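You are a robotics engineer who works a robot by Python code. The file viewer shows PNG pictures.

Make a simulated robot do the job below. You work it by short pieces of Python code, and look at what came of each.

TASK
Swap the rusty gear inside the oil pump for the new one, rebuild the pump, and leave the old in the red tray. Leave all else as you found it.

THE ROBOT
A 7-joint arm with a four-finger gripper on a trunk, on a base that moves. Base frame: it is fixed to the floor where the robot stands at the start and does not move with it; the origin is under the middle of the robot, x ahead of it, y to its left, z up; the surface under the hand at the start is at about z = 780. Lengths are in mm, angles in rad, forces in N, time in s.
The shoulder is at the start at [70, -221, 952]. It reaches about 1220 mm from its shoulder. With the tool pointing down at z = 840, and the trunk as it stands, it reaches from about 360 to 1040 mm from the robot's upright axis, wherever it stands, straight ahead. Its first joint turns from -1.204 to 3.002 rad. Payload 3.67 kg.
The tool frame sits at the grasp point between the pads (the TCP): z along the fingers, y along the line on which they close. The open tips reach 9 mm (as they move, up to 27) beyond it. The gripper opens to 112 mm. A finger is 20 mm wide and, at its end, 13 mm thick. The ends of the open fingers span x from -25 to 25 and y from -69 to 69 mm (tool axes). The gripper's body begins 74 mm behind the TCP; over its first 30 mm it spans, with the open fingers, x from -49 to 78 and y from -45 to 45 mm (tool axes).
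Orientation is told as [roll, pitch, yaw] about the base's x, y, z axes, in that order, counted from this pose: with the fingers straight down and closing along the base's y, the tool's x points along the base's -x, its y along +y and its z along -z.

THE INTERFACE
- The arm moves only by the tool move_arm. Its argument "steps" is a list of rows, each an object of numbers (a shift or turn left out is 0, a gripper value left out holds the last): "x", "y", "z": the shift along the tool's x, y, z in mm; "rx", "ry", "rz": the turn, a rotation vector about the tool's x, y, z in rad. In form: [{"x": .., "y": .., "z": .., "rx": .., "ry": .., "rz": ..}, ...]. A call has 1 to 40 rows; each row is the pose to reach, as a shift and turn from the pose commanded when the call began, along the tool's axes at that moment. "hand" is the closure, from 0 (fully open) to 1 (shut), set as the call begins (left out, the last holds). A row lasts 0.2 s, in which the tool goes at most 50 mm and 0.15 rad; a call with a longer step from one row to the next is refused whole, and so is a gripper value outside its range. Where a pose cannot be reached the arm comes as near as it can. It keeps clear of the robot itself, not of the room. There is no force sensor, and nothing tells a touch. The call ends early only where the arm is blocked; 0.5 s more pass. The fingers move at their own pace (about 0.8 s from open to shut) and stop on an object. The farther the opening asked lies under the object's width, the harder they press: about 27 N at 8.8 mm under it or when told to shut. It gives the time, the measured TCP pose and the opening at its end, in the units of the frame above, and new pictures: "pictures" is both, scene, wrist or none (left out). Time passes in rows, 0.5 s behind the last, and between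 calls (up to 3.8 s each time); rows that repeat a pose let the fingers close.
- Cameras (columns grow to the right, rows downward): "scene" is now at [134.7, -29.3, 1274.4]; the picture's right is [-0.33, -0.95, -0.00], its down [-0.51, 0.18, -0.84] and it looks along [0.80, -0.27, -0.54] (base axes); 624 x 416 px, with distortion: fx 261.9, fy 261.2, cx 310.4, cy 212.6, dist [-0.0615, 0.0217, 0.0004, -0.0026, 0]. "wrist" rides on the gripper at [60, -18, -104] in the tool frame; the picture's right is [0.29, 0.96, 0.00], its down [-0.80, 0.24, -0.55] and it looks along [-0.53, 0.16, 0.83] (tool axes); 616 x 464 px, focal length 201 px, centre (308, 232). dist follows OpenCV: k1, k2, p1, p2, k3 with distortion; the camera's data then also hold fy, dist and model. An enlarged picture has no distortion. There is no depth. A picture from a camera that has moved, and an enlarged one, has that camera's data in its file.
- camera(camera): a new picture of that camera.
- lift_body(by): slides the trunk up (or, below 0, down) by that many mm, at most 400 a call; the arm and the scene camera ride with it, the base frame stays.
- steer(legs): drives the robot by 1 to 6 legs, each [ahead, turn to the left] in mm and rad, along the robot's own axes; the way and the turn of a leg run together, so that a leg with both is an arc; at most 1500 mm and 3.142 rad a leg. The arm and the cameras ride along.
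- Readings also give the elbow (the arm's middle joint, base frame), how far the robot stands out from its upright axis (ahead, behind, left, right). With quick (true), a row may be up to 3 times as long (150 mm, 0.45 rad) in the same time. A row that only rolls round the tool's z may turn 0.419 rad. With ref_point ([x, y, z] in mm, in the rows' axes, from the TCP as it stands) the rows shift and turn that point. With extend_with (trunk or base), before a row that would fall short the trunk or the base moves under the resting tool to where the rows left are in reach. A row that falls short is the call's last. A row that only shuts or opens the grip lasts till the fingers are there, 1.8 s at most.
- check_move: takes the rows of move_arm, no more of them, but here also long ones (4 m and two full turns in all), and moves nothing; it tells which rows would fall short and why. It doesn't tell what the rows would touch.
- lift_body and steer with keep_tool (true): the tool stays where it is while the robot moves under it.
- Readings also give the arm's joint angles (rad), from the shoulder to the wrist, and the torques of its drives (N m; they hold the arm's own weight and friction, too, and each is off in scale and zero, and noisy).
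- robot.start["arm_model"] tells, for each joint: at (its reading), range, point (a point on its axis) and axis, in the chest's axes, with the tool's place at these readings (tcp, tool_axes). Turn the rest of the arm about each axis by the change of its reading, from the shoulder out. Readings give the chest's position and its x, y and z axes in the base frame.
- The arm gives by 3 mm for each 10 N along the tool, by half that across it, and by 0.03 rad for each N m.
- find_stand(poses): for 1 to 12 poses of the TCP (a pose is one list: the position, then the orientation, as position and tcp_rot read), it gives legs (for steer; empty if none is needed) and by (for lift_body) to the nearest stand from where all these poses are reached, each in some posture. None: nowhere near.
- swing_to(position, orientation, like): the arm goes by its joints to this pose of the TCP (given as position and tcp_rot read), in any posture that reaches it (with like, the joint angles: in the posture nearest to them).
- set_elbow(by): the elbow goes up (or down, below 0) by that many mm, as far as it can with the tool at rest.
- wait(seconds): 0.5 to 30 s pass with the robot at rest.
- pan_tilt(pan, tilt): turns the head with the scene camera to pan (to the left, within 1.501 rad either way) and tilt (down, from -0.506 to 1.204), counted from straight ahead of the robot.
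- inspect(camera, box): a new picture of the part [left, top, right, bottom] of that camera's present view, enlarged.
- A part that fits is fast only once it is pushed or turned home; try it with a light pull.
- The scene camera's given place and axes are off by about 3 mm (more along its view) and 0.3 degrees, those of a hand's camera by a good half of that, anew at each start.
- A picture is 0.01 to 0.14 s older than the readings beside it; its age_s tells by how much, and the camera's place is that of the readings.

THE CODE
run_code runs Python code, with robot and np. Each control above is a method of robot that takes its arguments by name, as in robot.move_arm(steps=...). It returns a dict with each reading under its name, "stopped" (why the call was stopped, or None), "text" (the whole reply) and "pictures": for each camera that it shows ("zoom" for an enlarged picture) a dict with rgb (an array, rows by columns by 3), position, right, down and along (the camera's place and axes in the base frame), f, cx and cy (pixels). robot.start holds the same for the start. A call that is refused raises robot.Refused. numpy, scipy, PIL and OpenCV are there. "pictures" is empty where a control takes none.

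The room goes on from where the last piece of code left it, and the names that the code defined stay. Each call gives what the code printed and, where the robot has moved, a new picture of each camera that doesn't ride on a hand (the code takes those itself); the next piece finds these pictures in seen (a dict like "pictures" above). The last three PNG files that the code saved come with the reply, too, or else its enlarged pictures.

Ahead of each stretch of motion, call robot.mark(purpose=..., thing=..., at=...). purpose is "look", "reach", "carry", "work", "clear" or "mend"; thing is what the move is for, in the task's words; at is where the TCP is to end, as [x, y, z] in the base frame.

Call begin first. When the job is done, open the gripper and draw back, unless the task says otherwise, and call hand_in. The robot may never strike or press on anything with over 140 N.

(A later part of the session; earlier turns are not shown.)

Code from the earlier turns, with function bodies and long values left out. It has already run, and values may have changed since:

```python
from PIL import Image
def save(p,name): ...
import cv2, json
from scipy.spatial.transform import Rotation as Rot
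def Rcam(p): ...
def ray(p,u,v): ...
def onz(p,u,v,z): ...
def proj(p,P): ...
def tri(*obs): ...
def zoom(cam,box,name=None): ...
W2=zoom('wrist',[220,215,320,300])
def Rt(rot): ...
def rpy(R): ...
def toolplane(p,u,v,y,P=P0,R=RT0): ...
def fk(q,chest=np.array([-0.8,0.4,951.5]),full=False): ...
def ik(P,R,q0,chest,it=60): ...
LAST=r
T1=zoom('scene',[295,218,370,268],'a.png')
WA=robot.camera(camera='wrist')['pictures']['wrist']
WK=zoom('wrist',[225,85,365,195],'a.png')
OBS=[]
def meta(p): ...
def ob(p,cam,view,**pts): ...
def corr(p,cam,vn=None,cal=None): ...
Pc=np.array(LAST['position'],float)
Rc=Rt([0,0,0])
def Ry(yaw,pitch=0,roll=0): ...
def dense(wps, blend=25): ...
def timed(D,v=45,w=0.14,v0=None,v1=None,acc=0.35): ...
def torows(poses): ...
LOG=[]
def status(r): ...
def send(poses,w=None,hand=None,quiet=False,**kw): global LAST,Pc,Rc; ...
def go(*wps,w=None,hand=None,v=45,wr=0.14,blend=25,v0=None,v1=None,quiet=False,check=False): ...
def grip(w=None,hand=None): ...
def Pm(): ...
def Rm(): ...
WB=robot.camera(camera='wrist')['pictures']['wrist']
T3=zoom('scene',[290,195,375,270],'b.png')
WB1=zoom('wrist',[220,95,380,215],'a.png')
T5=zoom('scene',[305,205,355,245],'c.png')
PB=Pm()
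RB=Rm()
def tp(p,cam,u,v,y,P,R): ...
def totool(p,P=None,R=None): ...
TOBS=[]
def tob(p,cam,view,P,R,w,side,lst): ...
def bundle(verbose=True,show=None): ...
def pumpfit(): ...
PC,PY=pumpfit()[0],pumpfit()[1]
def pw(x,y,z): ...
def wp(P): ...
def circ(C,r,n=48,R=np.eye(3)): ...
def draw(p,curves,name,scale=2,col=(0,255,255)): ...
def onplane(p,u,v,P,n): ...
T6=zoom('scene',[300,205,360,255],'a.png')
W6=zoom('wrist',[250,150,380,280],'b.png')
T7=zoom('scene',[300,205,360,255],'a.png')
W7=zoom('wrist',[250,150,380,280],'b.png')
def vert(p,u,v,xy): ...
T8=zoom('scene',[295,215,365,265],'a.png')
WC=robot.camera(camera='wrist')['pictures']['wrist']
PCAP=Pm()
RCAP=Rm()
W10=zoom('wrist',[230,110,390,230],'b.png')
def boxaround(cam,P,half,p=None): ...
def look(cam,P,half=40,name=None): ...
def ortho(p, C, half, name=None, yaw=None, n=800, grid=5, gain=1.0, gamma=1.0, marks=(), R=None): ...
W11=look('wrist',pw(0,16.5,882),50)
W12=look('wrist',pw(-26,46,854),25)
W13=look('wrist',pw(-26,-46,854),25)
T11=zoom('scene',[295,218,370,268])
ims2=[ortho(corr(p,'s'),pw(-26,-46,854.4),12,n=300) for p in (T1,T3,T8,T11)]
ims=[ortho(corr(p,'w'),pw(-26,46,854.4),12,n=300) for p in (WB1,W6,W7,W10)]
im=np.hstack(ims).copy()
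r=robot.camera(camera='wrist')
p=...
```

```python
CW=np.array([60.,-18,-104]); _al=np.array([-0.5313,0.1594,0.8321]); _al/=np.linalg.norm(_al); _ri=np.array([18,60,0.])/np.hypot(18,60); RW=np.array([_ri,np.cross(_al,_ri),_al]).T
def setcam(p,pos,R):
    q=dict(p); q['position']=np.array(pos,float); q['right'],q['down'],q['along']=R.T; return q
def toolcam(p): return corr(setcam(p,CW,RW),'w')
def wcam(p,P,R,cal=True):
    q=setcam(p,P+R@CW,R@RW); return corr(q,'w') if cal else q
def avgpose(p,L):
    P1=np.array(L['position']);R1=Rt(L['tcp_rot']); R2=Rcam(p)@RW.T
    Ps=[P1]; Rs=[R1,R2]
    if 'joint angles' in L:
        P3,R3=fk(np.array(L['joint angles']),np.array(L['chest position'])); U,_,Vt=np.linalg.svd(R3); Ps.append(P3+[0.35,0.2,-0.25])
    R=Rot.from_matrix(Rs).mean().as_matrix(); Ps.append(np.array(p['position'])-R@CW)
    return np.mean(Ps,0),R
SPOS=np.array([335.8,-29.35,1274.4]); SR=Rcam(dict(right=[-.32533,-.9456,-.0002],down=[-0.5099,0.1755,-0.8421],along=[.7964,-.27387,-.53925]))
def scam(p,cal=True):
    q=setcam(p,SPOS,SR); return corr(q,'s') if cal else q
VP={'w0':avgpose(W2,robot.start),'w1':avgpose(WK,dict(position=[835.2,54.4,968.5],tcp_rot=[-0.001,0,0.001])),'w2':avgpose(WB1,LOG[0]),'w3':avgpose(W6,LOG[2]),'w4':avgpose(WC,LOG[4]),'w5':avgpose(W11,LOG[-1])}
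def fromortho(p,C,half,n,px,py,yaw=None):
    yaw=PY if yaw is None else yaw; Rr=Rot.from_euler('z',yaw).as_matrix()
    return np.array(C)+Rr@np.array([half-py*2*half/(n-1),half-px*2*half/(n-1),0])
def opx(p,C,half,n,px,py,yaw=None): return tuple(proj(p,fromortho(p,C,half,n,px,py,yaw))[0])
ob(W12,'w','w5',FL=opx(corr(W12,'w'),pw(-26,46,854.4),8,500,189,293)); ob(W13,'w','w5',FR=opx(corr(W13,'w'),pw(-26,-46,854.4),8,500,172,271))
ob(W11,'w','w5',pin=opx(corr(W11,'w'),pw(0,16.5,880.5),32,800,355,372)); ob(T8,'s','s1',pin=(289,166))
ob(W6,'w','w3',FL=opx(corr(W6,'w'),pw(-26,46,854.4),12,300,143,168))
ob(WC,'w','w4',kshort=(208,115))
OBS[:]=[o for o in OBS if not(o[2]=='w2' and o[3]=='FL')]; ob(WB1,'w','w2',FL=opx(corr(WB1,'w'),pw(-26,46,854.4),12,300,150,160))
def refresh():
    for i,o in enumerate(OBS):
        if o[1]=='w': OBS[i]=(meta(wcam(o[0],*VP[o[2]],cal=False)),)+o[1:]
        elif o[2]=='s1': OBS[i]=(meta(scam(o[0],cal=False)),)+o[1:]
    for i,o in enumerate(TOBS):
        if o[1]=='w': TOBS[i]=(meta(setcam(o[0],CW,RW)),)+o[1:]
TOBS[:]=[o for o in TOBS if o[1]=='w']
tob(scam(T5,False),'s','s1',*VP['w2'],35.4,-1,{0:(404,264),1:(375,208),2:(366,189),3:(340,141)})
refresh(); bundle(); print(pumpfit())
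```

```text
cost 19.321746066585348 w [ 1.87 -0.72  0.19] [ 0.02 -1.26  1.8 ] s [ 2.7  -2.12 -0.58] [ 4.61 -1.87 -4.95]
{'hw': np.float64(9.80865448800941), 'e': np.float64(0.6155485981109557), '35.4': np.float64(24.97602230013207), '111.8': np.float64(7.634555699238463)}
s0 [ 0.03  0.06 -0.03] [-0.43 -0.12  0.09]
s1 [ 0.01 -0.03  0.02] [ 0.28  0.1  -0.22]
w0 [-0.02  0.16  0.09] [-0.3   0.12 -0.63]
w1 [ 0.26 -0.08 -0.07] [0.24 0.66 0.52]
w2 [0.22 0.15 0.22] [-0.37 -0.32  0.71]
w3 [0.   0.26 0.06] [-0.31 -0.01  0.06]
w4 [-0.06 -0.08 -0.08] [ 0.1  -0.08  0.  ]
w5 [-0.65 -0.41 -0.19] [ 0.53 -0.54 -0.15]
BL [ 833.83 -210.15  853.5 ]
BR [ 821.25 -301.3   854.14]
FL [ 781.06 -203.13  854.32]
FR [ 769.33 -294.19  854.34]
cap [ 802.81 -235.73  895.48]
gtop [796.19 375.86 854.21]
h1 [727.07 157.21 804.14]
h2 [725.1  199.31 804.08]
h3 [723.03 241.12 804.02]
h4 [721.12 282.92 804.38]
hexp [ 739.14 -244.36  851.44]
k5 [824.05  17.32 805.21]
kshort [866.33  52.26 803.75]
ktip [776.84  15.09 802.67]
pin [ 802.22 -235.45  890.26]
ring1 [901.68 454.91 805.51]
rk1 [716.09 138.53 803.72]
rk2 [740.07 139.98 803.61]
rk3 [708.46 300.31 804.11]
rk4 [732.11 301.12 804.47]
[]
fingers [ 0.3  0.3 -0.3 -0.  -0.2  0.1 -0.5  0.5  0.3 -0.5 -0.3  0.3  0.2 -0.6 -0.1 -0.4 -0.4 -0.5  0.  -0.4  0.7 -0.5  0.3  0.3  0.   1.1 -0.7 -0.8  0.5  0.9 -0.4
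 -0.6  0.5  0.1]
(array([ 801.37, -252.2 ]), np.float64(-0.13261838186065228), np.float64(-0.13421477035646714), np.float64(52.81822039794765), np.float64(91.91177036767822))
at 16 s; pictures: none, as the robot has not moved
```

```python
PC=pumpfit()[0]; PY=-0.1333
robot.mark(purpose='reach',thing='sprocket',at=[802.8,-235.7,890])
go(([803.2,-235.0,891.8],Ry(PY+0.003)),v=20)
grip(hand=1); LSP=LAST
W14=look('wrist',pw(0,16.5,880),70,'a.png'); W14L=LAST
robot.mark(purpose='work',thing='sprocket',at=[802.8,-235.7,902])
go(Pc+[0,0,12],v=4)
T12=zoom('scene',[300,205,360,255],'b.png'); W15=look('wrist',pw(0,16.5,892),70,'c.png')
```

```text
t 16.6 P [ 802.8 -236.   890.6] rot [-0.004, 0.003, -0.125] w 77.6 | err [-0.4 -1.  -1.2] [-3.59  3.48  5.31] | stop None
   q [2.848, 0.227, 0.122, 2.114, -0.36, -0.791, 0.44] tau [28.59, -7.25, 4.59, -12.28, -0.05, 0.08, -0.01]
t 17.9 P [ 802.3 -236.2  890.5] rot [-0.002, 0.005, -0.125] w 55.0 | err [-0.9 -1.2 -1.3] [-1.35  5.21  5.3 ] | stop None
   q [2.848, 0.229, 0.122, 2.114, -0.36, -0.791, 0.44] tau [29.78, -6.44, 4.57, -13.28, -0.01, 0.05, 0.06]
t 19.3 P [ 802.3 -235.2  903.8] rot [-0.002, 0.003, -0.125] w 55.0 | err [-0.9 -0.2  0. ] [-1.6   3.23  5.3 ] | stop None
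   q [2.864, 0.23, 0.124, 2.105, -0.353, -0.817, 0.435] tau [28.36, -5.83, 4.55, -13.56, 0.0, -0.01, -0.06]
at 19 s; pictures: scene, a.png, b.png, c.png
```

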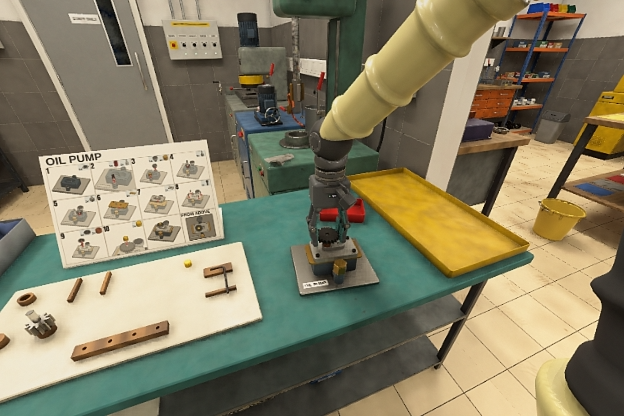

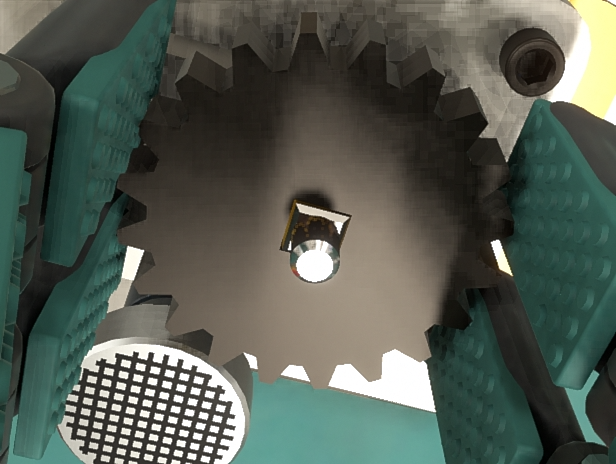

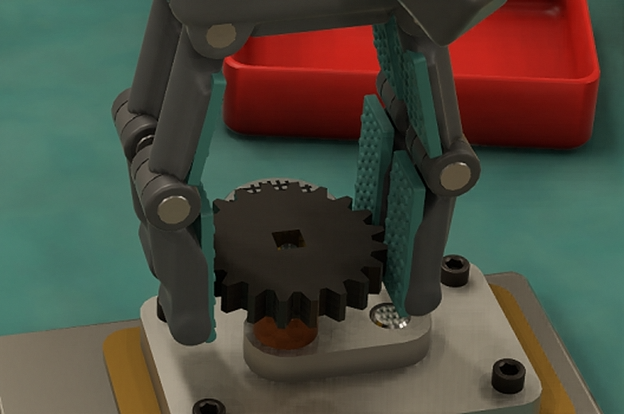

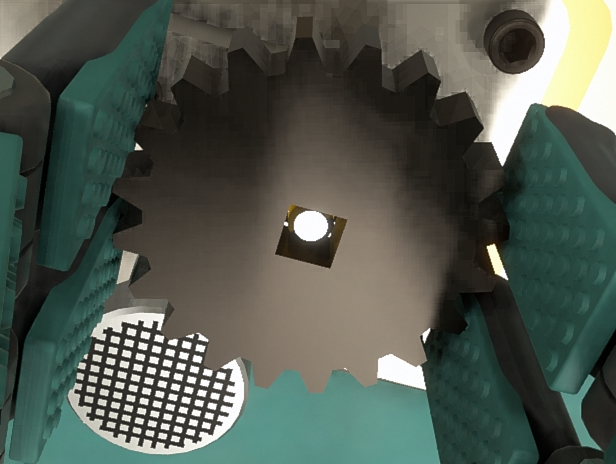

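```python
def tpl(p,u,v,axis,val):
    o,d=ray(toolcam(p),u,v); return o+d*(val-o[axis])/d[axis]
print('pad',tpl(W15,540,104,1,28.1),tpl(W6,356,91,1,7.8),tpl(W6,321,168,1,7.8), tpl(W10,558,316,1,39.4))
def tortho(p,C,half,name=None,**k):
    # view in tool frame, on plane z=C[2]; picture up = tool -x, left = tool +y
    return ortho(toolcam(p),C,half,name,R=np.diag([-1.,1,-1]),**k)
tortho(W15,[0,0,10],32,'a.png',gamma=0.7);
print([tpl(W15,u,v,2,10) for u,v in [(290,205),(348,219),(331,268),(275,253)]])
print([tpl(W14,u,v,2,10) for u,v in [(295,201),(352,215),(280,249)]])
```

```text
pad [25.24 28.1  22.93] [25.38  7.8  22.82] [ 6.55  7.8  30.26] [24.97 39.4  18.95]
[array([ 5.04, -4.33, 10.  ]), array([ 5.26,  4.26, 10.  ]), array([-3.27,  4.3 , 10.  ]), array([-3.16, -4.35, 10.  ])]
[array([ 5.  , -4.23, 10.  ]), array([ 5.18,  4.22, 10.  ]), array([-3.2 , -4.25, 10.  ])]
at 19 s; pictures: a.png
```

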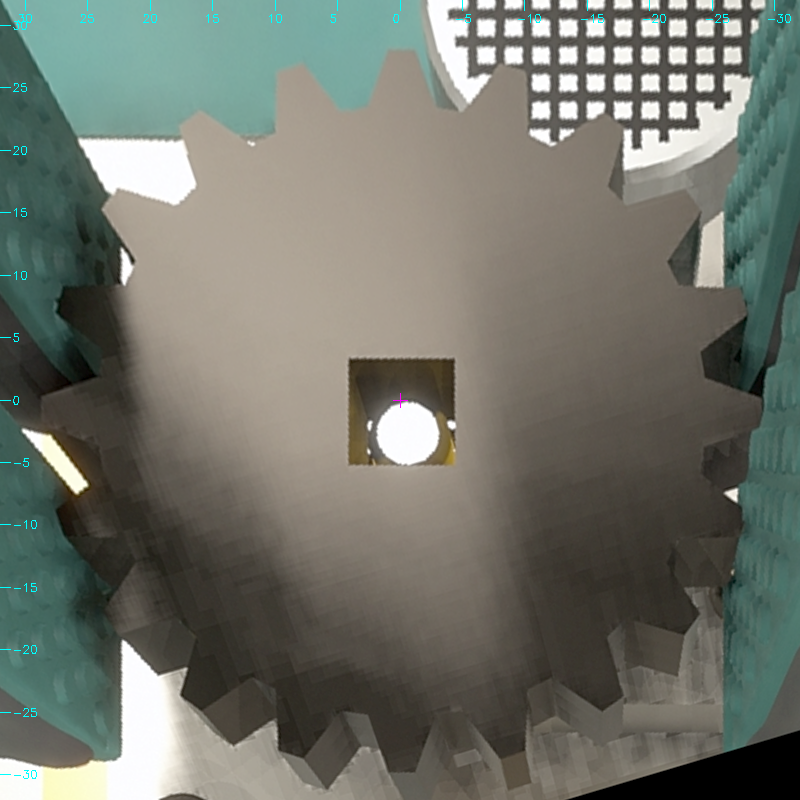

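```python
robot.mark(purpose='carry',thing='sprocket',at=[905,185,813])
go([803.2,-235,945],[905,185,875],[905,185,814.6],blend=[22,35],v0=12,v1=4)
W16=look('wrist',Pm()+[0,0,-10],70,'a.png'); PSPR=Pm()
```

```text
t 22.7 P [904.6 186.2 815.2] rot [0.0, 0.001, -0.129] w 55.0 | err [-0.4  1.2  0.6] [0.13 0.99 1.3 ] | stop None
   q [2.454, -0.253, 0.567, 1.574, -0.234, -0.874, 0.871] tau [38.04, 14.13, 3.24, -13.19, -0.03, 0.36, 0.05]
at 23 s; pictures: scene, a.png
```

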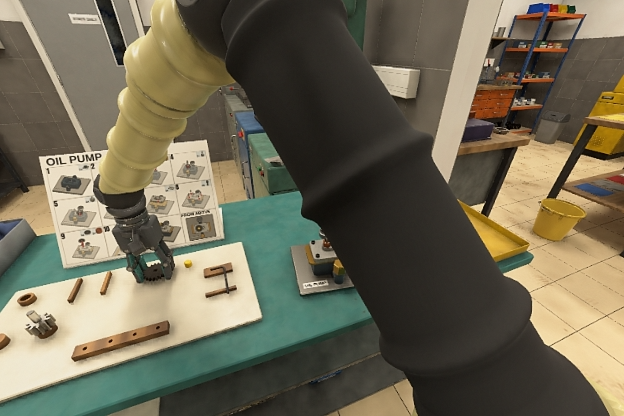

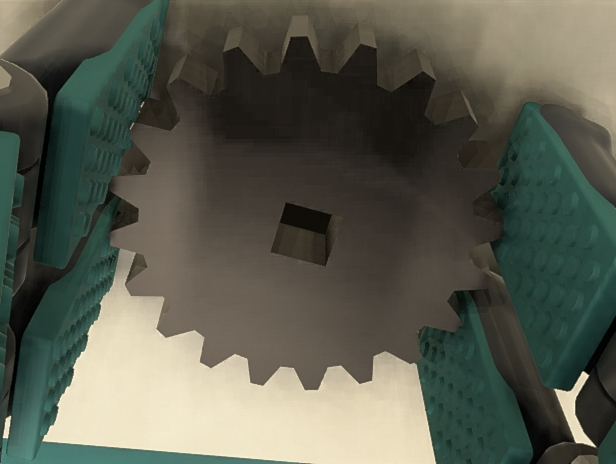

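```python
go(Pc+[0,0,-2],v=3)
robot.mark(purpose='clear',thing='sprocket',at=[905,185,850])
grip(w=68)
go([905,185,845],v=35,v1=30,quiet=True)
robot.mark(purpose='reach',thing='spacer',at=[802.8,-235.7,925])
go([905,170,900],[803.2,-235,945],[803.2,-235,927],w=40,v0=30,blend=[40,18])
T13=zoom('scene',[140,245,205,290],'a.png'); W17=look('wrist',pw(0,0,860),70,'b.png'); T14=zoom('scene',[305,220,355,255],'c.png'); L17=LAST
```

```text
t 23.4 P [904.6 186.2 815.2] rot [0.0, 0.001, -0.129] w 55.0 | err [-0.4  1.2  2.6] [0.13 0.99 1.3 ] | stop None
   q [2.454, -0.253, 0.567, 1.574, -0.234, -0.874, 0.871] tau [37.31, 13.8, 3.03, -11.8, -0.06, 0.51, 0.02]
t 24.0 P [904.1 185.3 813.7] rot [0.0, 0.001, -0.129] w 67.5 | err [-0.9  0.3  1.1] [0.13 0.99 1.3 ] | stop None
   q [2.452, -0.255, 0.565, 1.574, -0.234, -0.871, 0.873] tau [38.07, 14.29, 2.59, -12.59, -0.3, 0.01, -0.06]
t 27.9 P [ 801.3 -234.6  926.7] rot [0.0, 0.002, -0.129] w 40.1 | err [-1.9  0.4 -0.3] [0.26 1.98 1.3 ] | stop None
   q [2.878, 0.335, 0.202, 2.091, -0.48, -0.904, 0.559] tau [27.21, -9.34, 6.79, -13.42, -0.15, 0.08, 0.06]
at 28 s; pictures: scene, a.png, b.png, c.png
```

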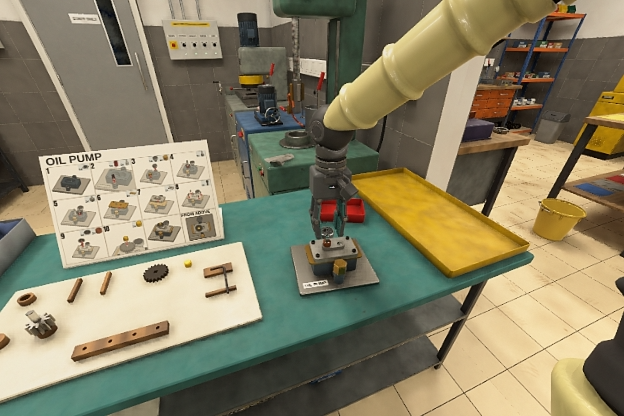

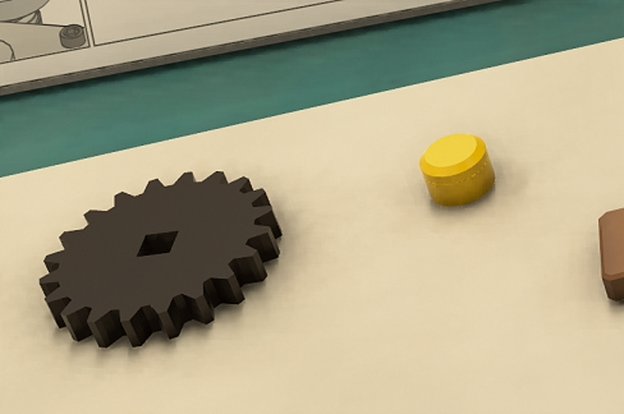

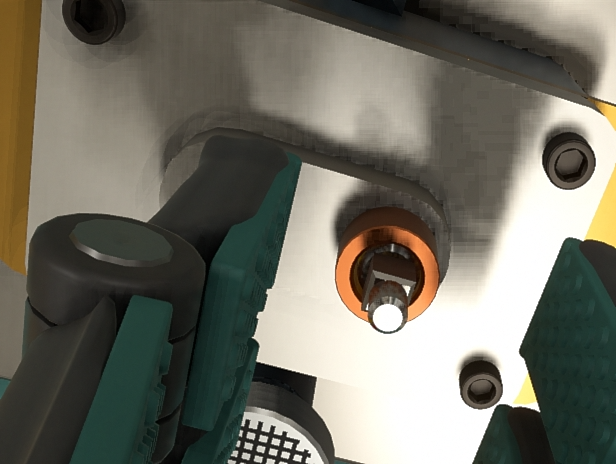

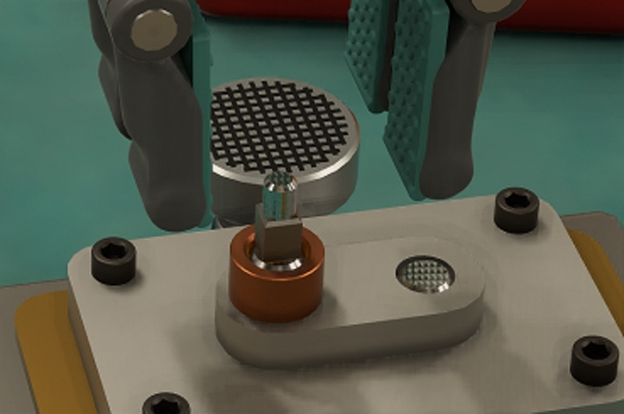

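```python
def fitring(p,C,rs,half=3.0,R=None,sign=None,arc=None):
    # best centre for concentric circles of radii rs in the plane through C
    Rr=Rot.from_euler('z',PY).as_matrix() if R is None else R
    H=max(rs)+half+1; n=int(2*H/0.04)+1
    im=ortho(p,C,H,n=n,R=Rr).astype(np.float32); im=np.log(im+12); im=cv2.GaussianBlur(im,(0,0),2.0)
    gx=-cv2.Sobel(im,cv2.CV_32F,0,1); gy=-cv2.Sobel(im,cv2.CV_32F,1,0)
    t=np.linspace(0,2*np.pi,120,endpoint=False) if arc is None else np.radians(np.linspace(arc[0],arc[1],80))
    sc=(n-1)/(2*H)
    def score(cx,cy):
        s=0
        for r in rs:
            mx=((H-(cy[:,None]+r*np.sin(t)))*sc).astype(np.float32); my=((H-(cx[:,None]+r*np.cos(t)))*sc).astype(np.float32)
            g=cv2.remap(gx,mx,my,cv2.INTER_LINEAR)*np.cos(t)[None,:,None]+cv2.remap(gy,mx,my,cv2.INTER_LINEAR)*np.sin(t)[None,:,None]
            s=s+np.sqrt(np.linalg.norm(g,axis=2)).mean(1)
        return s
    g=np.arange(-half,half+.01,0.1); X,Y=[a.ravel() for a in np.meshgrid(g,g)]; k=np.argmax(score(X,Y))
    g=np.arange(-.15,.151,0.02); X2,Y2=[a.ravel() for a in np.meshgrid(g+X[k],g+Y[k])]; s=score(X2,Y2); k=np.argmax(s)
    return np.array(C)+Rr@np.array([X2[k],Y2[k],0])
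def sheet(items,name,n=400,cols=3,gamma=0.6):
    ims=[]
    for it in items:
        p,C,half,marks=it[:4]; kw=it[4] if len(it)>4 else {}
        ortho(p,C,half,'tmp_.bmp',n=n,grid=(1 if half<=8 else 5),gamma=gamma,marks=marks,**kw); ims.append(np.array(Image.open('tmp_.bmp')))
    while len(ims)%cols: ims.append(np.zeros_like(ims[0]))
    Image.fromarray(np.vstack([np.hstack(ims[i:i+cols]) for i in range(0,len(ims),cols)])).save(name)
SX,SY,SZ=26.4,46.0,854.3
SCR={'FL':(-SX,SY),'BL':(SX,SY),'FR':(-SX,-SY),'BR':(SX,-SY)}
VP['w6']=avgpose(W17,L17); items=[]; W18={}
for k in ('FL','BL','FR'):
    z=look('wrist',pw(*SCR[k],SZ),25); W18[k]=z; c=wcam(z,*VP['w6']); X=fitring(c,pw(*SCR[k],SZ),[4.72]); print(k,wp(X)); items.append((c,pw(*SCR[k],SZ),8,[circ(X,4.72),circ(X,3.2)]))
    ob(z,'w','w6',**{k:tuple(proj(c,X)[0])})
S18={}
for k in ('FL','BL','FR','BR'):
    z=look('scene',pw(*SCR[k],SZ),22); S18[k]=z; c=scam(z); X=fitring(c,pw(*SCR[k],SZ),[4.72],arc=(-100,100)); print(k,wp(X)); items.append((c,pw(*SCR[k],SZ),8,[circ(X,4.72),circ(X,3.2)]))
sheet(items,'a.png',cols=4,n=350)
cv=[circ(pw(0,16.5,z),r) for z,r in [(890.3,2.6),(870.5,10),(870.5,6.3),(858.5,10),(858.5,13),(848.5,13)]]+[circ(pw(0,-16.5,z),r) for z,r in [(858.5,6.3),(858.5,13),(848.5,13)]]
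draw(scam(T14),cv,'b.png'); draw(wcam(W17,*VP['w6']),cv,'c.png')
```

```text
FL [-26.73  45.79 854.3 ]
BL [ 25.57  46.13 854.3 ]
FR [-26.17 -46.89 854.3 ]
FL [-26.37  46.09 854.3 ]
BL [ 25.63  46.39 854.3 ]
FR [-25.99 -46.05 854.3 ]
BR [ 26.43 -46.07 854.3 ]
at 28 s; pictures: a.png, b.png, c.png
```

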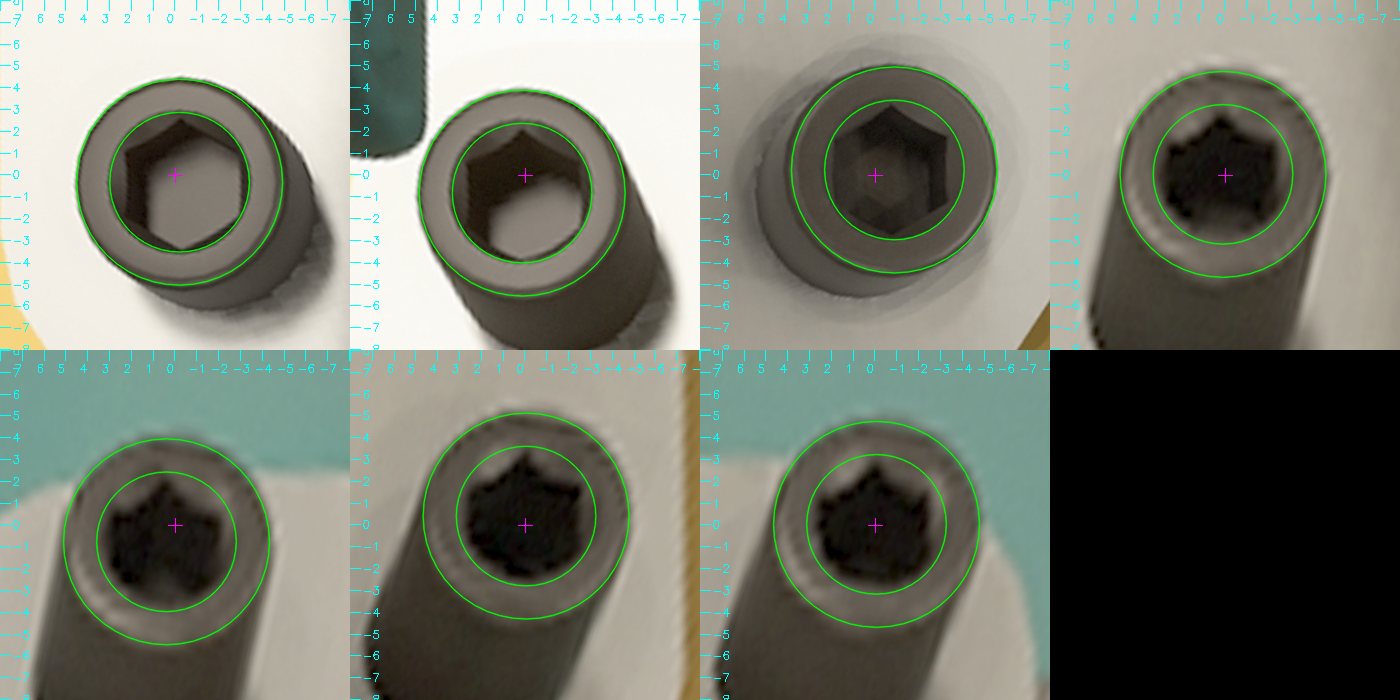

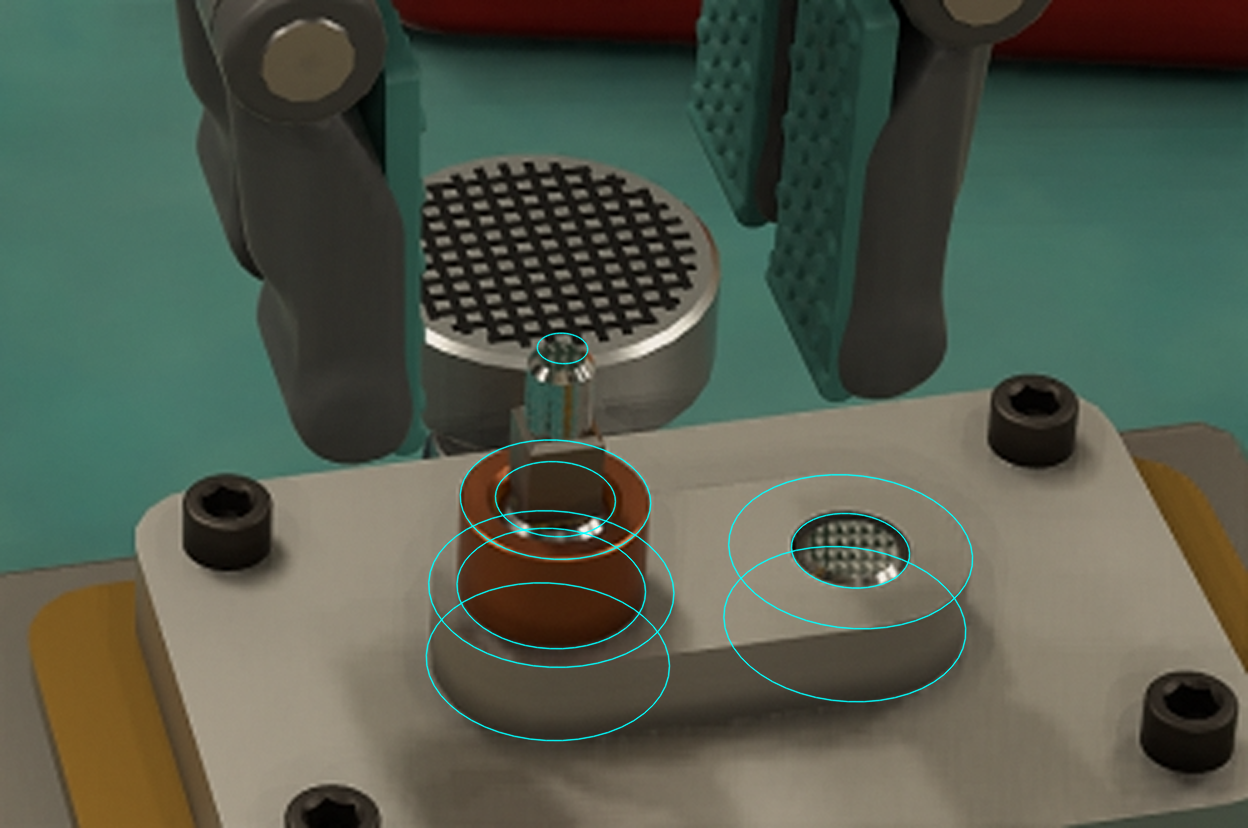

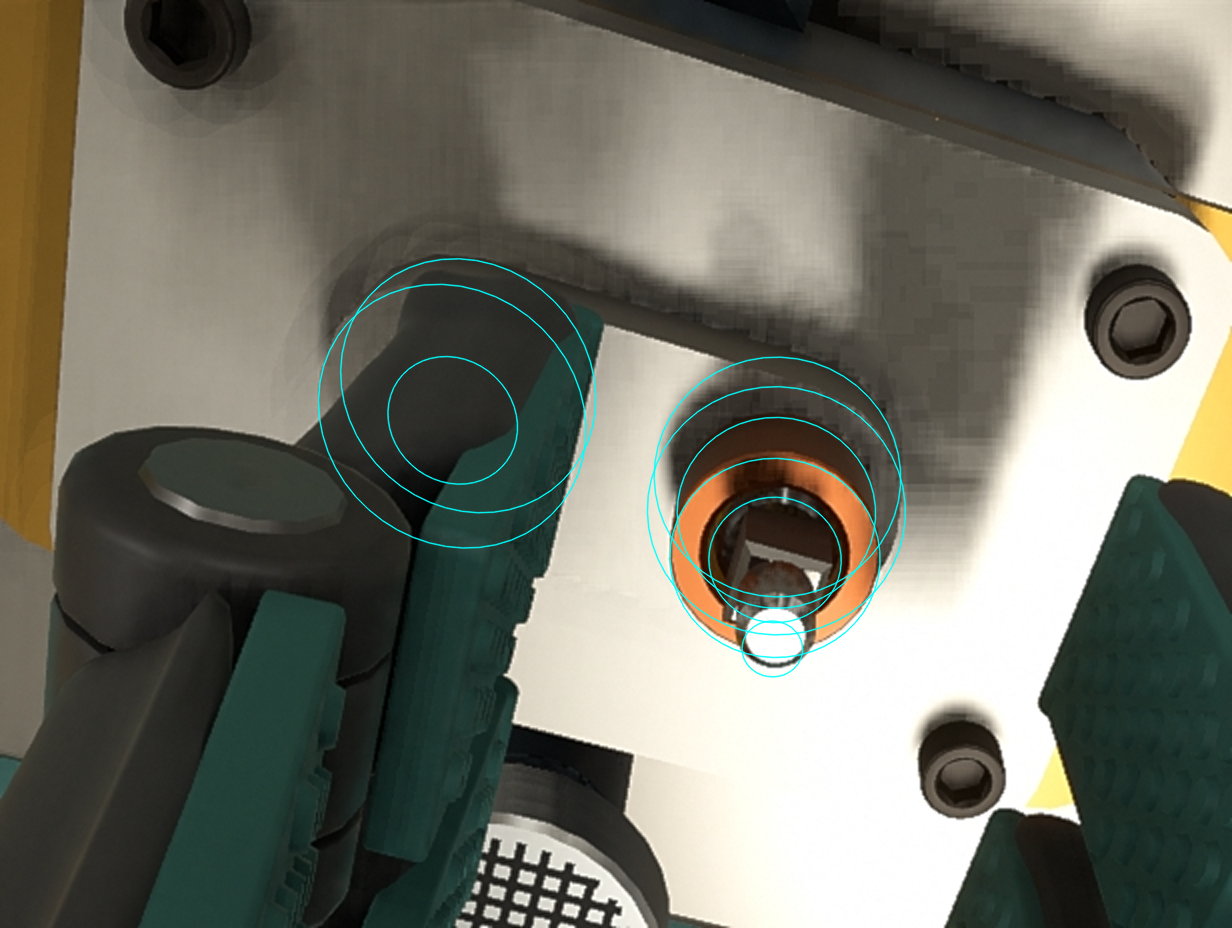

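```python
PC=pw(-0.25,0,0)[:2]; PY=-0.1285; SX=26.05; SCR={'FL':(-SX,SY),'BL':(SX,SY),'FR':(-SX,-SY),'BR':(SX,-SY)}
robot.mark(purpose='reach',thing='spacer',at=[802.7,-235.8,887])
go([803.3,-235.0,888.4],v=20)
grip(hand=1); LSPC=LAST
W19=look('wrist',pw(0,16.5,870),60,'a.png')
robot.mark(purpose='work',thing='spacer',at=[802.7,-235.8,903])
go(Pc+[0,0,15],v=6)
T15=zoom('scene',[300,205,360,255],'b.png'); W20=look('wrist',pw(0,16.5,885),60,'c.png')
```

```text
t 29.3 P [ 804.3 -234.8  885.5] rot [0.0, 0.002, -0.127] w 40.1 | err [ 1.   0.2 -2.9] [0.26 1.98 3.3 ] | stop None
   q [2.824, 0.326, 0.19, 2.114, -0.51, -0.826, 0.578] tau [28.86, -8.65, 6.7, -12.66, 0.0, 0.19, -0.06]
t 29.8 P [ 804.1 -235.8  886.5] rot [0.001, 0.002, -0.128] w 17.8 | err [ 0.8 -0.8 -1.9] [1.25 1.85 2.3 ] | stop None
   q [2.826, 0.328, 0.19, 2.114, -0.51, -0.829, 0.578] tau [29.03, -8.33, 6.91, -13.83, -0.34, 0.45, -0.1]
t 31.3 P [ 802.9 -234.5  903.5] rot [0.001, 0.002, -0.127] w 17.1 | err [-0.4  0.5  0.1] [1.25 1.86 3.3 ] | stop None
   q [2.847, 0.33, 0.195, 2.105, -0.497, -0.859, 0.569] tau [28.76, -8.54, 6.34, -12.54, 0.02, 0.0, -0.08]
at 31 s; pictures: scene, a.png, b.png, c.png
```

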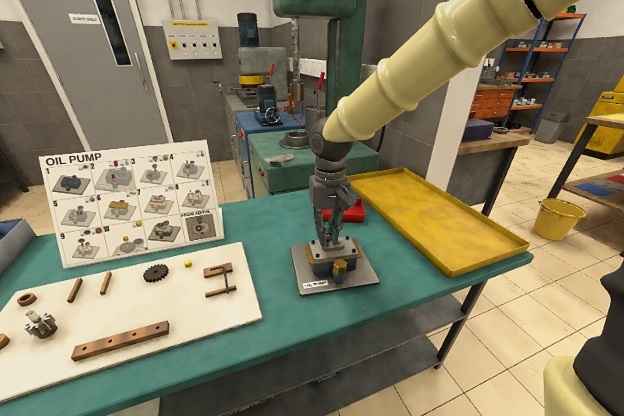

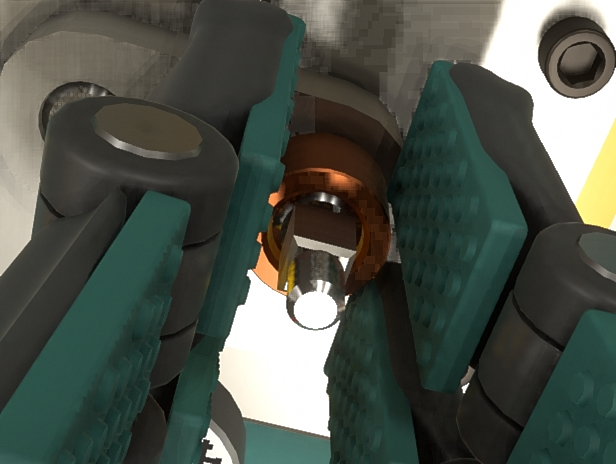

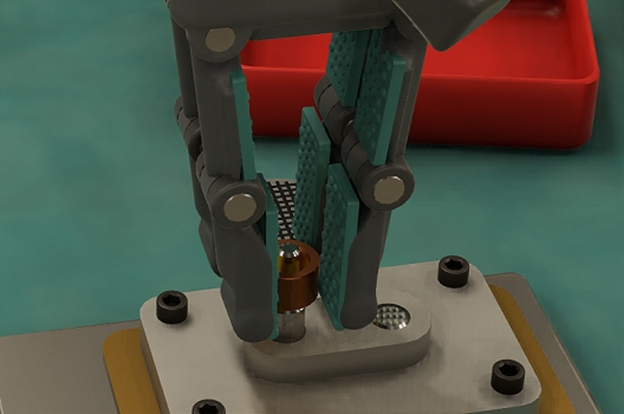

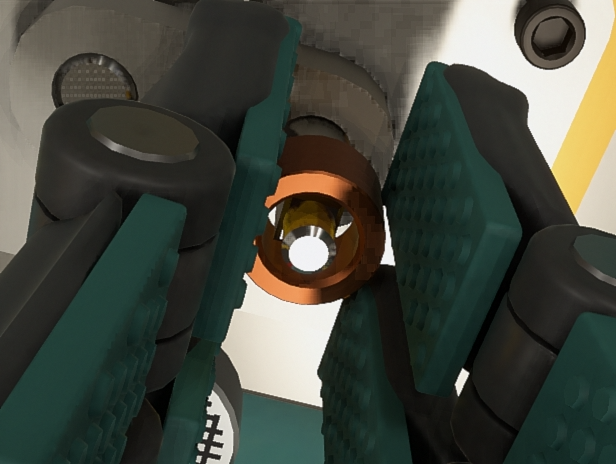

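```python
robot.mark(purpose='carry',thing='spacer',at=[845,125,818])
go([803.3,-235,952],[845,125,875],[845,125,818.8],blend=[22,35],v0=12,v1=4)
W21=look('wrist',Pm()+[0,0,-20],60,'a.png'); PSPC=Pm(); L21=LAST
WD=robot.camera(camera='wrist')['pictures']['wrist']; save(WD,'b.png')
```

```text
t 34.1 P [847.6 125.8 819. ] rot [-0.002, 0.0, -0.13] w 17.1 | err [2.6 0.8 0.2] [-1.98  0.26  0.3 ] | stop None
   q [2.56, -0.175, 0.567, 1.806, -0.253, -0.77, 0.878] tau [33.08, 11.43, 3.33, -10.9, 0.18, 0.47, 0.05]
at 34 s; pictures: scene, a.png, b.png
```

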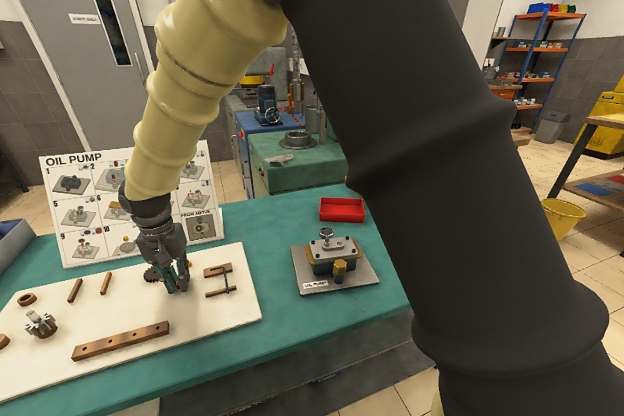

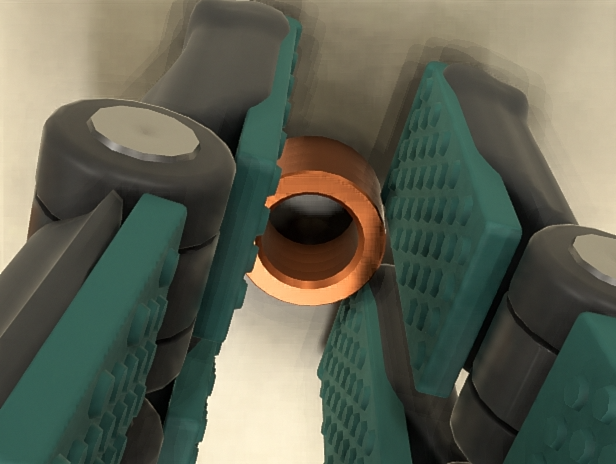

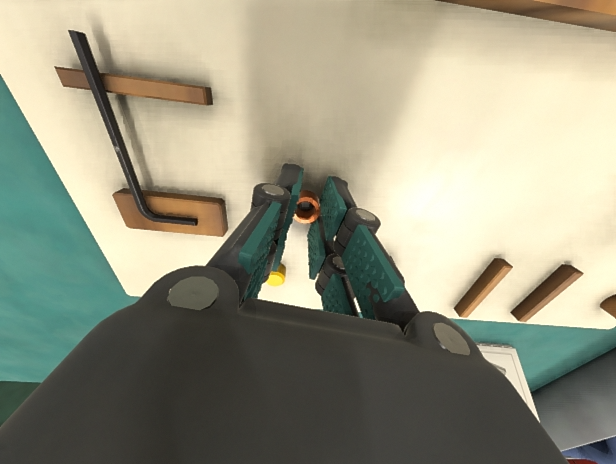

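```python
WD1=zoom('wrist',[40,20,240,250],'a.png'); VP['w7']=avgpose(WD1,L21)
c=wcam(WD1,*VP['w7'])
ortho(c,[823,35,804.5],55,'b.png',yaw=0,n=900,gamma=0.7)
TK2=zoom('scene',[190,255,250,302]); ortho(scam(TK2),[823,35,804.5],55,'c.png',yaw=0,n=900,gamma=0.7);
```

```text
at 34 s; pictures: a.png, b.png, c.png
```

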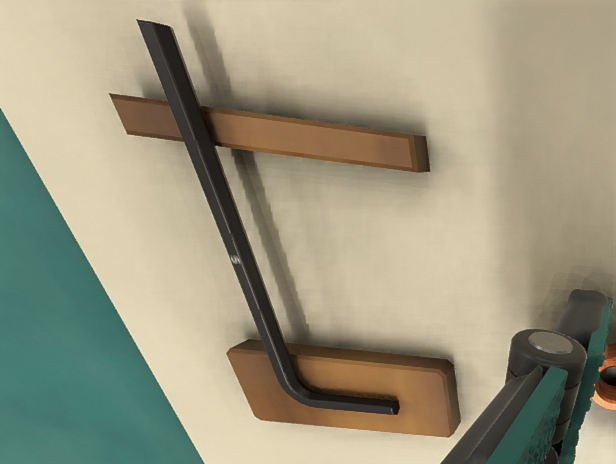

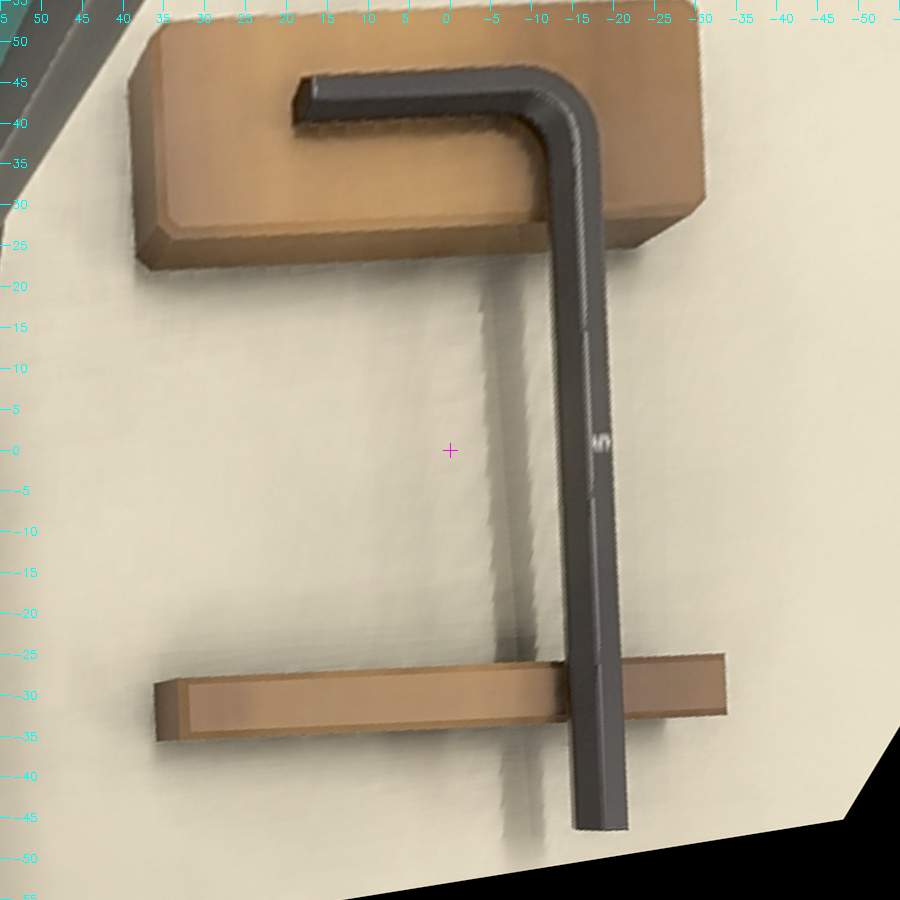

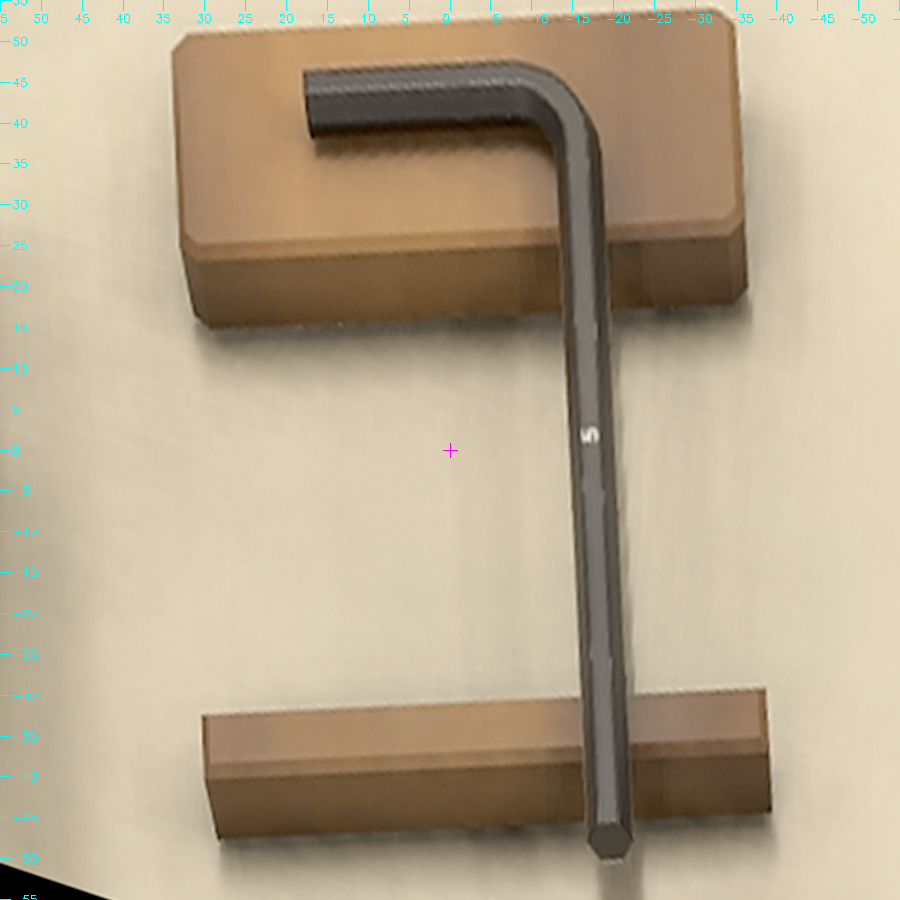

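```python
MZ=790.3; KY=0.047; AL=0.611
RK=Ry(KY,AL); PK=np.array([833,17.7,829.0])
ktip=np.array([776.9,15.1,802.8]); tipT=RK.T@(ktip-PK); print('tip in tool',tipT)
H1=np.array([727.1,157.2,804.1])
chest=np.array(LAST['chest position'])
def simpath(wps,q0=None):
    q=np.array(LAST['joint angles'] if q0 is None else q0); out=[]
    for P,R in timed(dense([(Pc,Rc)]+wps,25)):
        q,e=ik(P,R,q,chest); out.append(np.r_[q,e])
    return np.array(out)
for yaw in (0.047,0.4,-0.3):
    RS=Ry(yaw,AL-np.pi/2); PS=H1+[0,0,-12]-RS@tipT
    wps=[(Pc+[0,0,50],Rc),(PK+[0,0,40],RK),(PK,RK),(PK+[0,0,50],RK),(PS+[0,0,50],RS),(PS,RS)]
    o=simpath(wps); print(yaw,PS); print(o[::3]); print(o[-1])
    print(robot.check_move(steps=torows(wps))['text'])
```

```text
tip in tool [30.97  0.04 53.68]
0.047 [700.93 155.93 848.26]
[[ 2.58 -0.16  0.58  1.8  -0.25 -0.8   0.88  0.  ]
 [ 2.48  0.    0.6   1.71 -0.21 -1.16  0.7   0.  ]
 [ 2.36  0.08  0.59  1.64 -0.18 -1.42  0.57  0.  ]
 [ 2.59  0.04  0.62  1.86 -0.27 -1.04  0.68  0.  ]
 [ 2.83 -0.11  0.63  2.09 -0.36 -0.6   0.86  0.  ]
 [ 2.97 -0.2   0.77  2.26 -1.23 -0.41  1.86  0.01]
 [ 2.97 -0.3   0.94  2.36 -1.87 -0.72  2.65  0.  ]]
[ 2.92 -0.35  0.93  2.37 -1.95 -0.76  2.75  0.  ]
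every row is in reach
0.4 [702.98 146.96 848.26]
[[ 2.58 -0.16  0.58  1.8  -0.25 -0.8   0.88  0.  ]
 [ 2.48  0.    0.6   1.71 -0.21 -1.16  0.69  0.  ]
 [ 2.37  0.08  0.59  1.64 -0.18 -1.42  0.57  0.  ]
 [ 2.57  0.08  0.64  1.87 -0.29 -1.03  0.6   0.  ]
 [ 2.78  0.    0.65  2.11 -0.42 -0.56  0.71  0.  ]
 [ 2.97 -0.26  0.63  2.33 -0.5  -0.01  0.89  0.2 ]
 [ 2.91 -0.19  0.83  2.46  0.68  0.65 -0.34  0.  ]]
[ 2.83 -0.22  0.83  2.47  0.63  0.74 -0.3   0.  ]
every row is in reach
-0.3 [702.06 164.91 848.26]
[[ 2.58 -0.16  0.58  1.8  -0.25 -0.8   0.88  0.  ]
 [ 2.48  0.    0.6   1.71 -0.21 -1.16  0.69  0.  ]
 [ 2.37  0.08  0.59  1.64 -0.18 -1.43  0.57  0.  ]
 [ 2.61 -0.    0.6   1.85 -0.25 -1.06  0.75  0.  ]
 [ 2.87 -0.2   0.61  2.05 -0.3  -0.68  1.    0.  ]
 [ 2.97 -0.27  0.81  2.17 -0.98 -0.62  1.88  0.  ]
 [ 2.97 -0.39  0.98  2.22 -1.4  -0.87  2.5   0.  ]]
[ 2.86 -0.4   0.99  2.22 -1.49 -0.95  2.61  0.  ]
every row is in reach
at 34 s; pictures: scene
```

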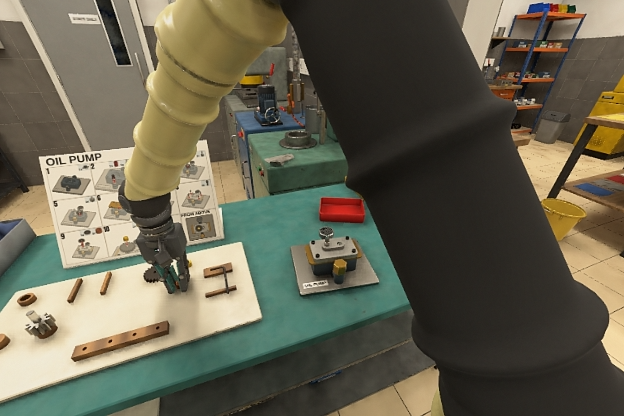

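```python
for yaw in (1.0,1.3,1.57):
    RS=Ry(yaw,AL-np.pi/2); PS=H1+[0,0,-12]-RS@tipT
    wps=[(Pc+[0,0,50],Rc),(PK+[0,0,40],RK),(PK,RK),(PK+[0,0,50],RK),(PS+[0,0,50],RS),(PS,RS)]
    o=simpath(wps); print(yaw,PS); print(o[6::3]); print(o[-1])
    print(robot.check_move(steps=torows(wps))['text'])
```

```text
1.0 [712.98 135.13 848.26]
[[ 2.36  0.08  0.59  1.64 -0.19 -1.41  0.57  0.  ]
 [ 2.5   0.14  0.66  1.82 -0.29 -1.13  0.48  0.  ]
 [ 2.61  0.19  0.71  2.03 -0.43 -0.74  0.42  0.  ]
 [ 2.71  0.18  0.69  2.22 -0.59 -0.31  0.4   0.  ]
 [ 2.85  0.02  0.59  2.39 -0.7   0.26  0.36  0.  ]
 [ 2.84 -0.16  0.51  2.47 -0.62  0.67  0.22  0.  ]]
[ 2.82 -0.19  0.51  2.47 -0.6   0.7   0.2   0.  ]
every row is in reach
1.3 [720.13 131.94 848.26]
[[ 2.36  0.08  0.59  1.64 -0.19 -1.41  0.57  0.  ]
 [ 2.47  0.16  0.68  1.8  -0.28 -1.17  0.43  0.  ]
 [ 2.53  0.24  0.75  1.98 -0.41 -0.84  0.31  0.  ]
 [ 2.57  0.32  0.78  2.15 -0.57 -0.5   0.2   0.  ]
 [ 2.59  0.35  0.76  2.29 -0.75 -0.13  0.09  0.  ]
 [ 2.58  0.28  0.67  2.38 -0.88  0.27 -0.06  0.  ]]
[ 2.55  0.23  0.62  2.38 -0.86  0.36 -0.1   0.  ]
every row is in reach
1.57 [727.12 131.   848.26]
[[ 2.36  0.08  0.59  1.64 -0.19 -1.41  0.57  0.  ]
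 [ 2.45  0.17  0.69  1.78 -0.28 -1.21  0.4   0.  ]
 [ 2.48  0.27  0.77  1.93 -0.4  -0.94  0.22  0.  ]
 [ 2.46  0.38  0.85  2.07 -0.53 -0.67  0.05  0.  ]
 [ 2.39  0.49  0.92  2.18 -0.67 -0.43 -0.15  0.  ]
 [ 2.24  0.58  1.02  2.26 -0.81 -0.25 -0.39  0.  ]
 [ 2.16  0.57  0.99  2.27 -0.89 -0.15 -0.47  0.  ]]
[ 2.16  0.57  0.99  2.27 -0.89 -0.15 -0.47  0.  ]
every row is in reach
at 34 s; pictures: scene
```

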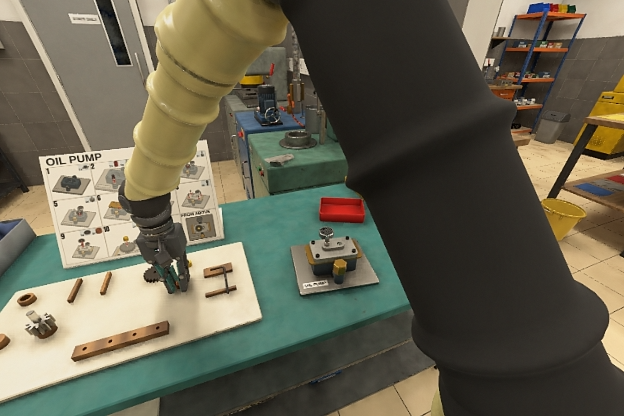

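```python
for yaw in (2.05,2.3):
    RS=Ry(yaw,AL-np.pi/2); PS=H1+[0,0,-12]-RS@tipT
    wps=[(Pc+[0,0,50],Rc),(PK+[0,0,40],RK),(PK,RK),(PK+[0,0,50],RK),(PS+[0,0,50],RS),(PS,RS)]
    o=simpath(wps); print(yaw,PS); print(o[6::4]); print(o[-1])
    print(robot.check_move(steps=torows(wps))['text'])
robot.mark(purpose='clear',thing='spacer',at=[845,125,850])
grip(w=32); PSPC2=Pm()
robot.mark(purpose='reach',thing='hex key',at=list(PK+[0,0,22]))
go(Pc+[0,0,50],(PK+[0,0,50],RK),PK+[0,0,22],blend=[22,20])
WE=robot.camera(camera='wrist')['pictures']['wrist']; WE1=zoom('wrist',[220,100,400,280],'a.png'); LE=LAST; VP['w8']=avgpose(WE1,LE)
TE=zoom('scene',[150,230,260,310],'b.png')
```

```text
2.05 [739.21 133.97 848.26]
[[ 2.36  0.08  0.59  1.64 -0.18 -1.42  0.57  0.  ]
 [ 2.4   0.21  0.74  1.77 -0.3  -1.22  0.27  0.  ]
 [ 2.35  0.36  0.89  1.9  -0.42 -0.99 -0.05  0.  ]
 [ 2.22  0.5   1.06  2.   -0.51 -0.83 -0.43  0.  ]
 [ 1.98  0.59  1.27  2.03 -0.55 -0.77 -0.87  0.  ]
 [ 1.83  0.6   1.33  2.04 -0.59 -0.73 -1.1   0.  ]]
[ 1.83  0.6   1.33  2.04 -0.59 -0.73 -1.1   0.  ]
every row is in reach
2.3 [744.59 137.69 848.26]
[[ 2.36  0.08  0.59  1.64 -0.18 -1.42  0.57  0.  ]
 [ 2.38  0.22  0.75  1.75 -0.29 -1.26  0.24  0.  ]
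 [ 2.3   0.36  0.91  1.84 -0.39 -1.1  -0.12  0.  ]
 [ 2.16  0.47  1.09  1.91 -0.45 -1.   -0.51  0.  ]
 [ 1.96  0.54  1.29  1.92 -0.48 -0.98 -0.96  0.  ]
 [ 1.78  0.53  1.39  1.91 -0.51 -0.99 -1.29  0.  ]]
[ 1.77  0.53  1.38  1.92 -0.52 -0.98 -1.3   0.  ]
every row is in reach
t 34.7 P [846.2 126.2 817.7] rot [-0.002, 0.0, -0.128] w 32.8 | err [ 1.2  1.2 -1.1] [-1.98  0.26  2.3 ] | stop None
   q [2.559, -0.176, 0.565, 1.806, -0.253, -0.768, 0.878] tau [35.6, 13.71, 3.45, -12.47, -0.1, 0.24, 0.03]
t 36.9 P [831.9  17.7 850.9] rot [0.001, 0.611, 0.052] w 32.2 | err [-1.1  0.  -0.1] [0.82 0.04 4.43] | stop None
   q [2.363, 0.073, 0.579, 1.644, -0.178, -1.412, 0.553] tau [45.16, 4.33, 8.41, -11.74, 0.38, -0.76, 0.05]
at 37 s; pictures: scene, a.png, b.png
```

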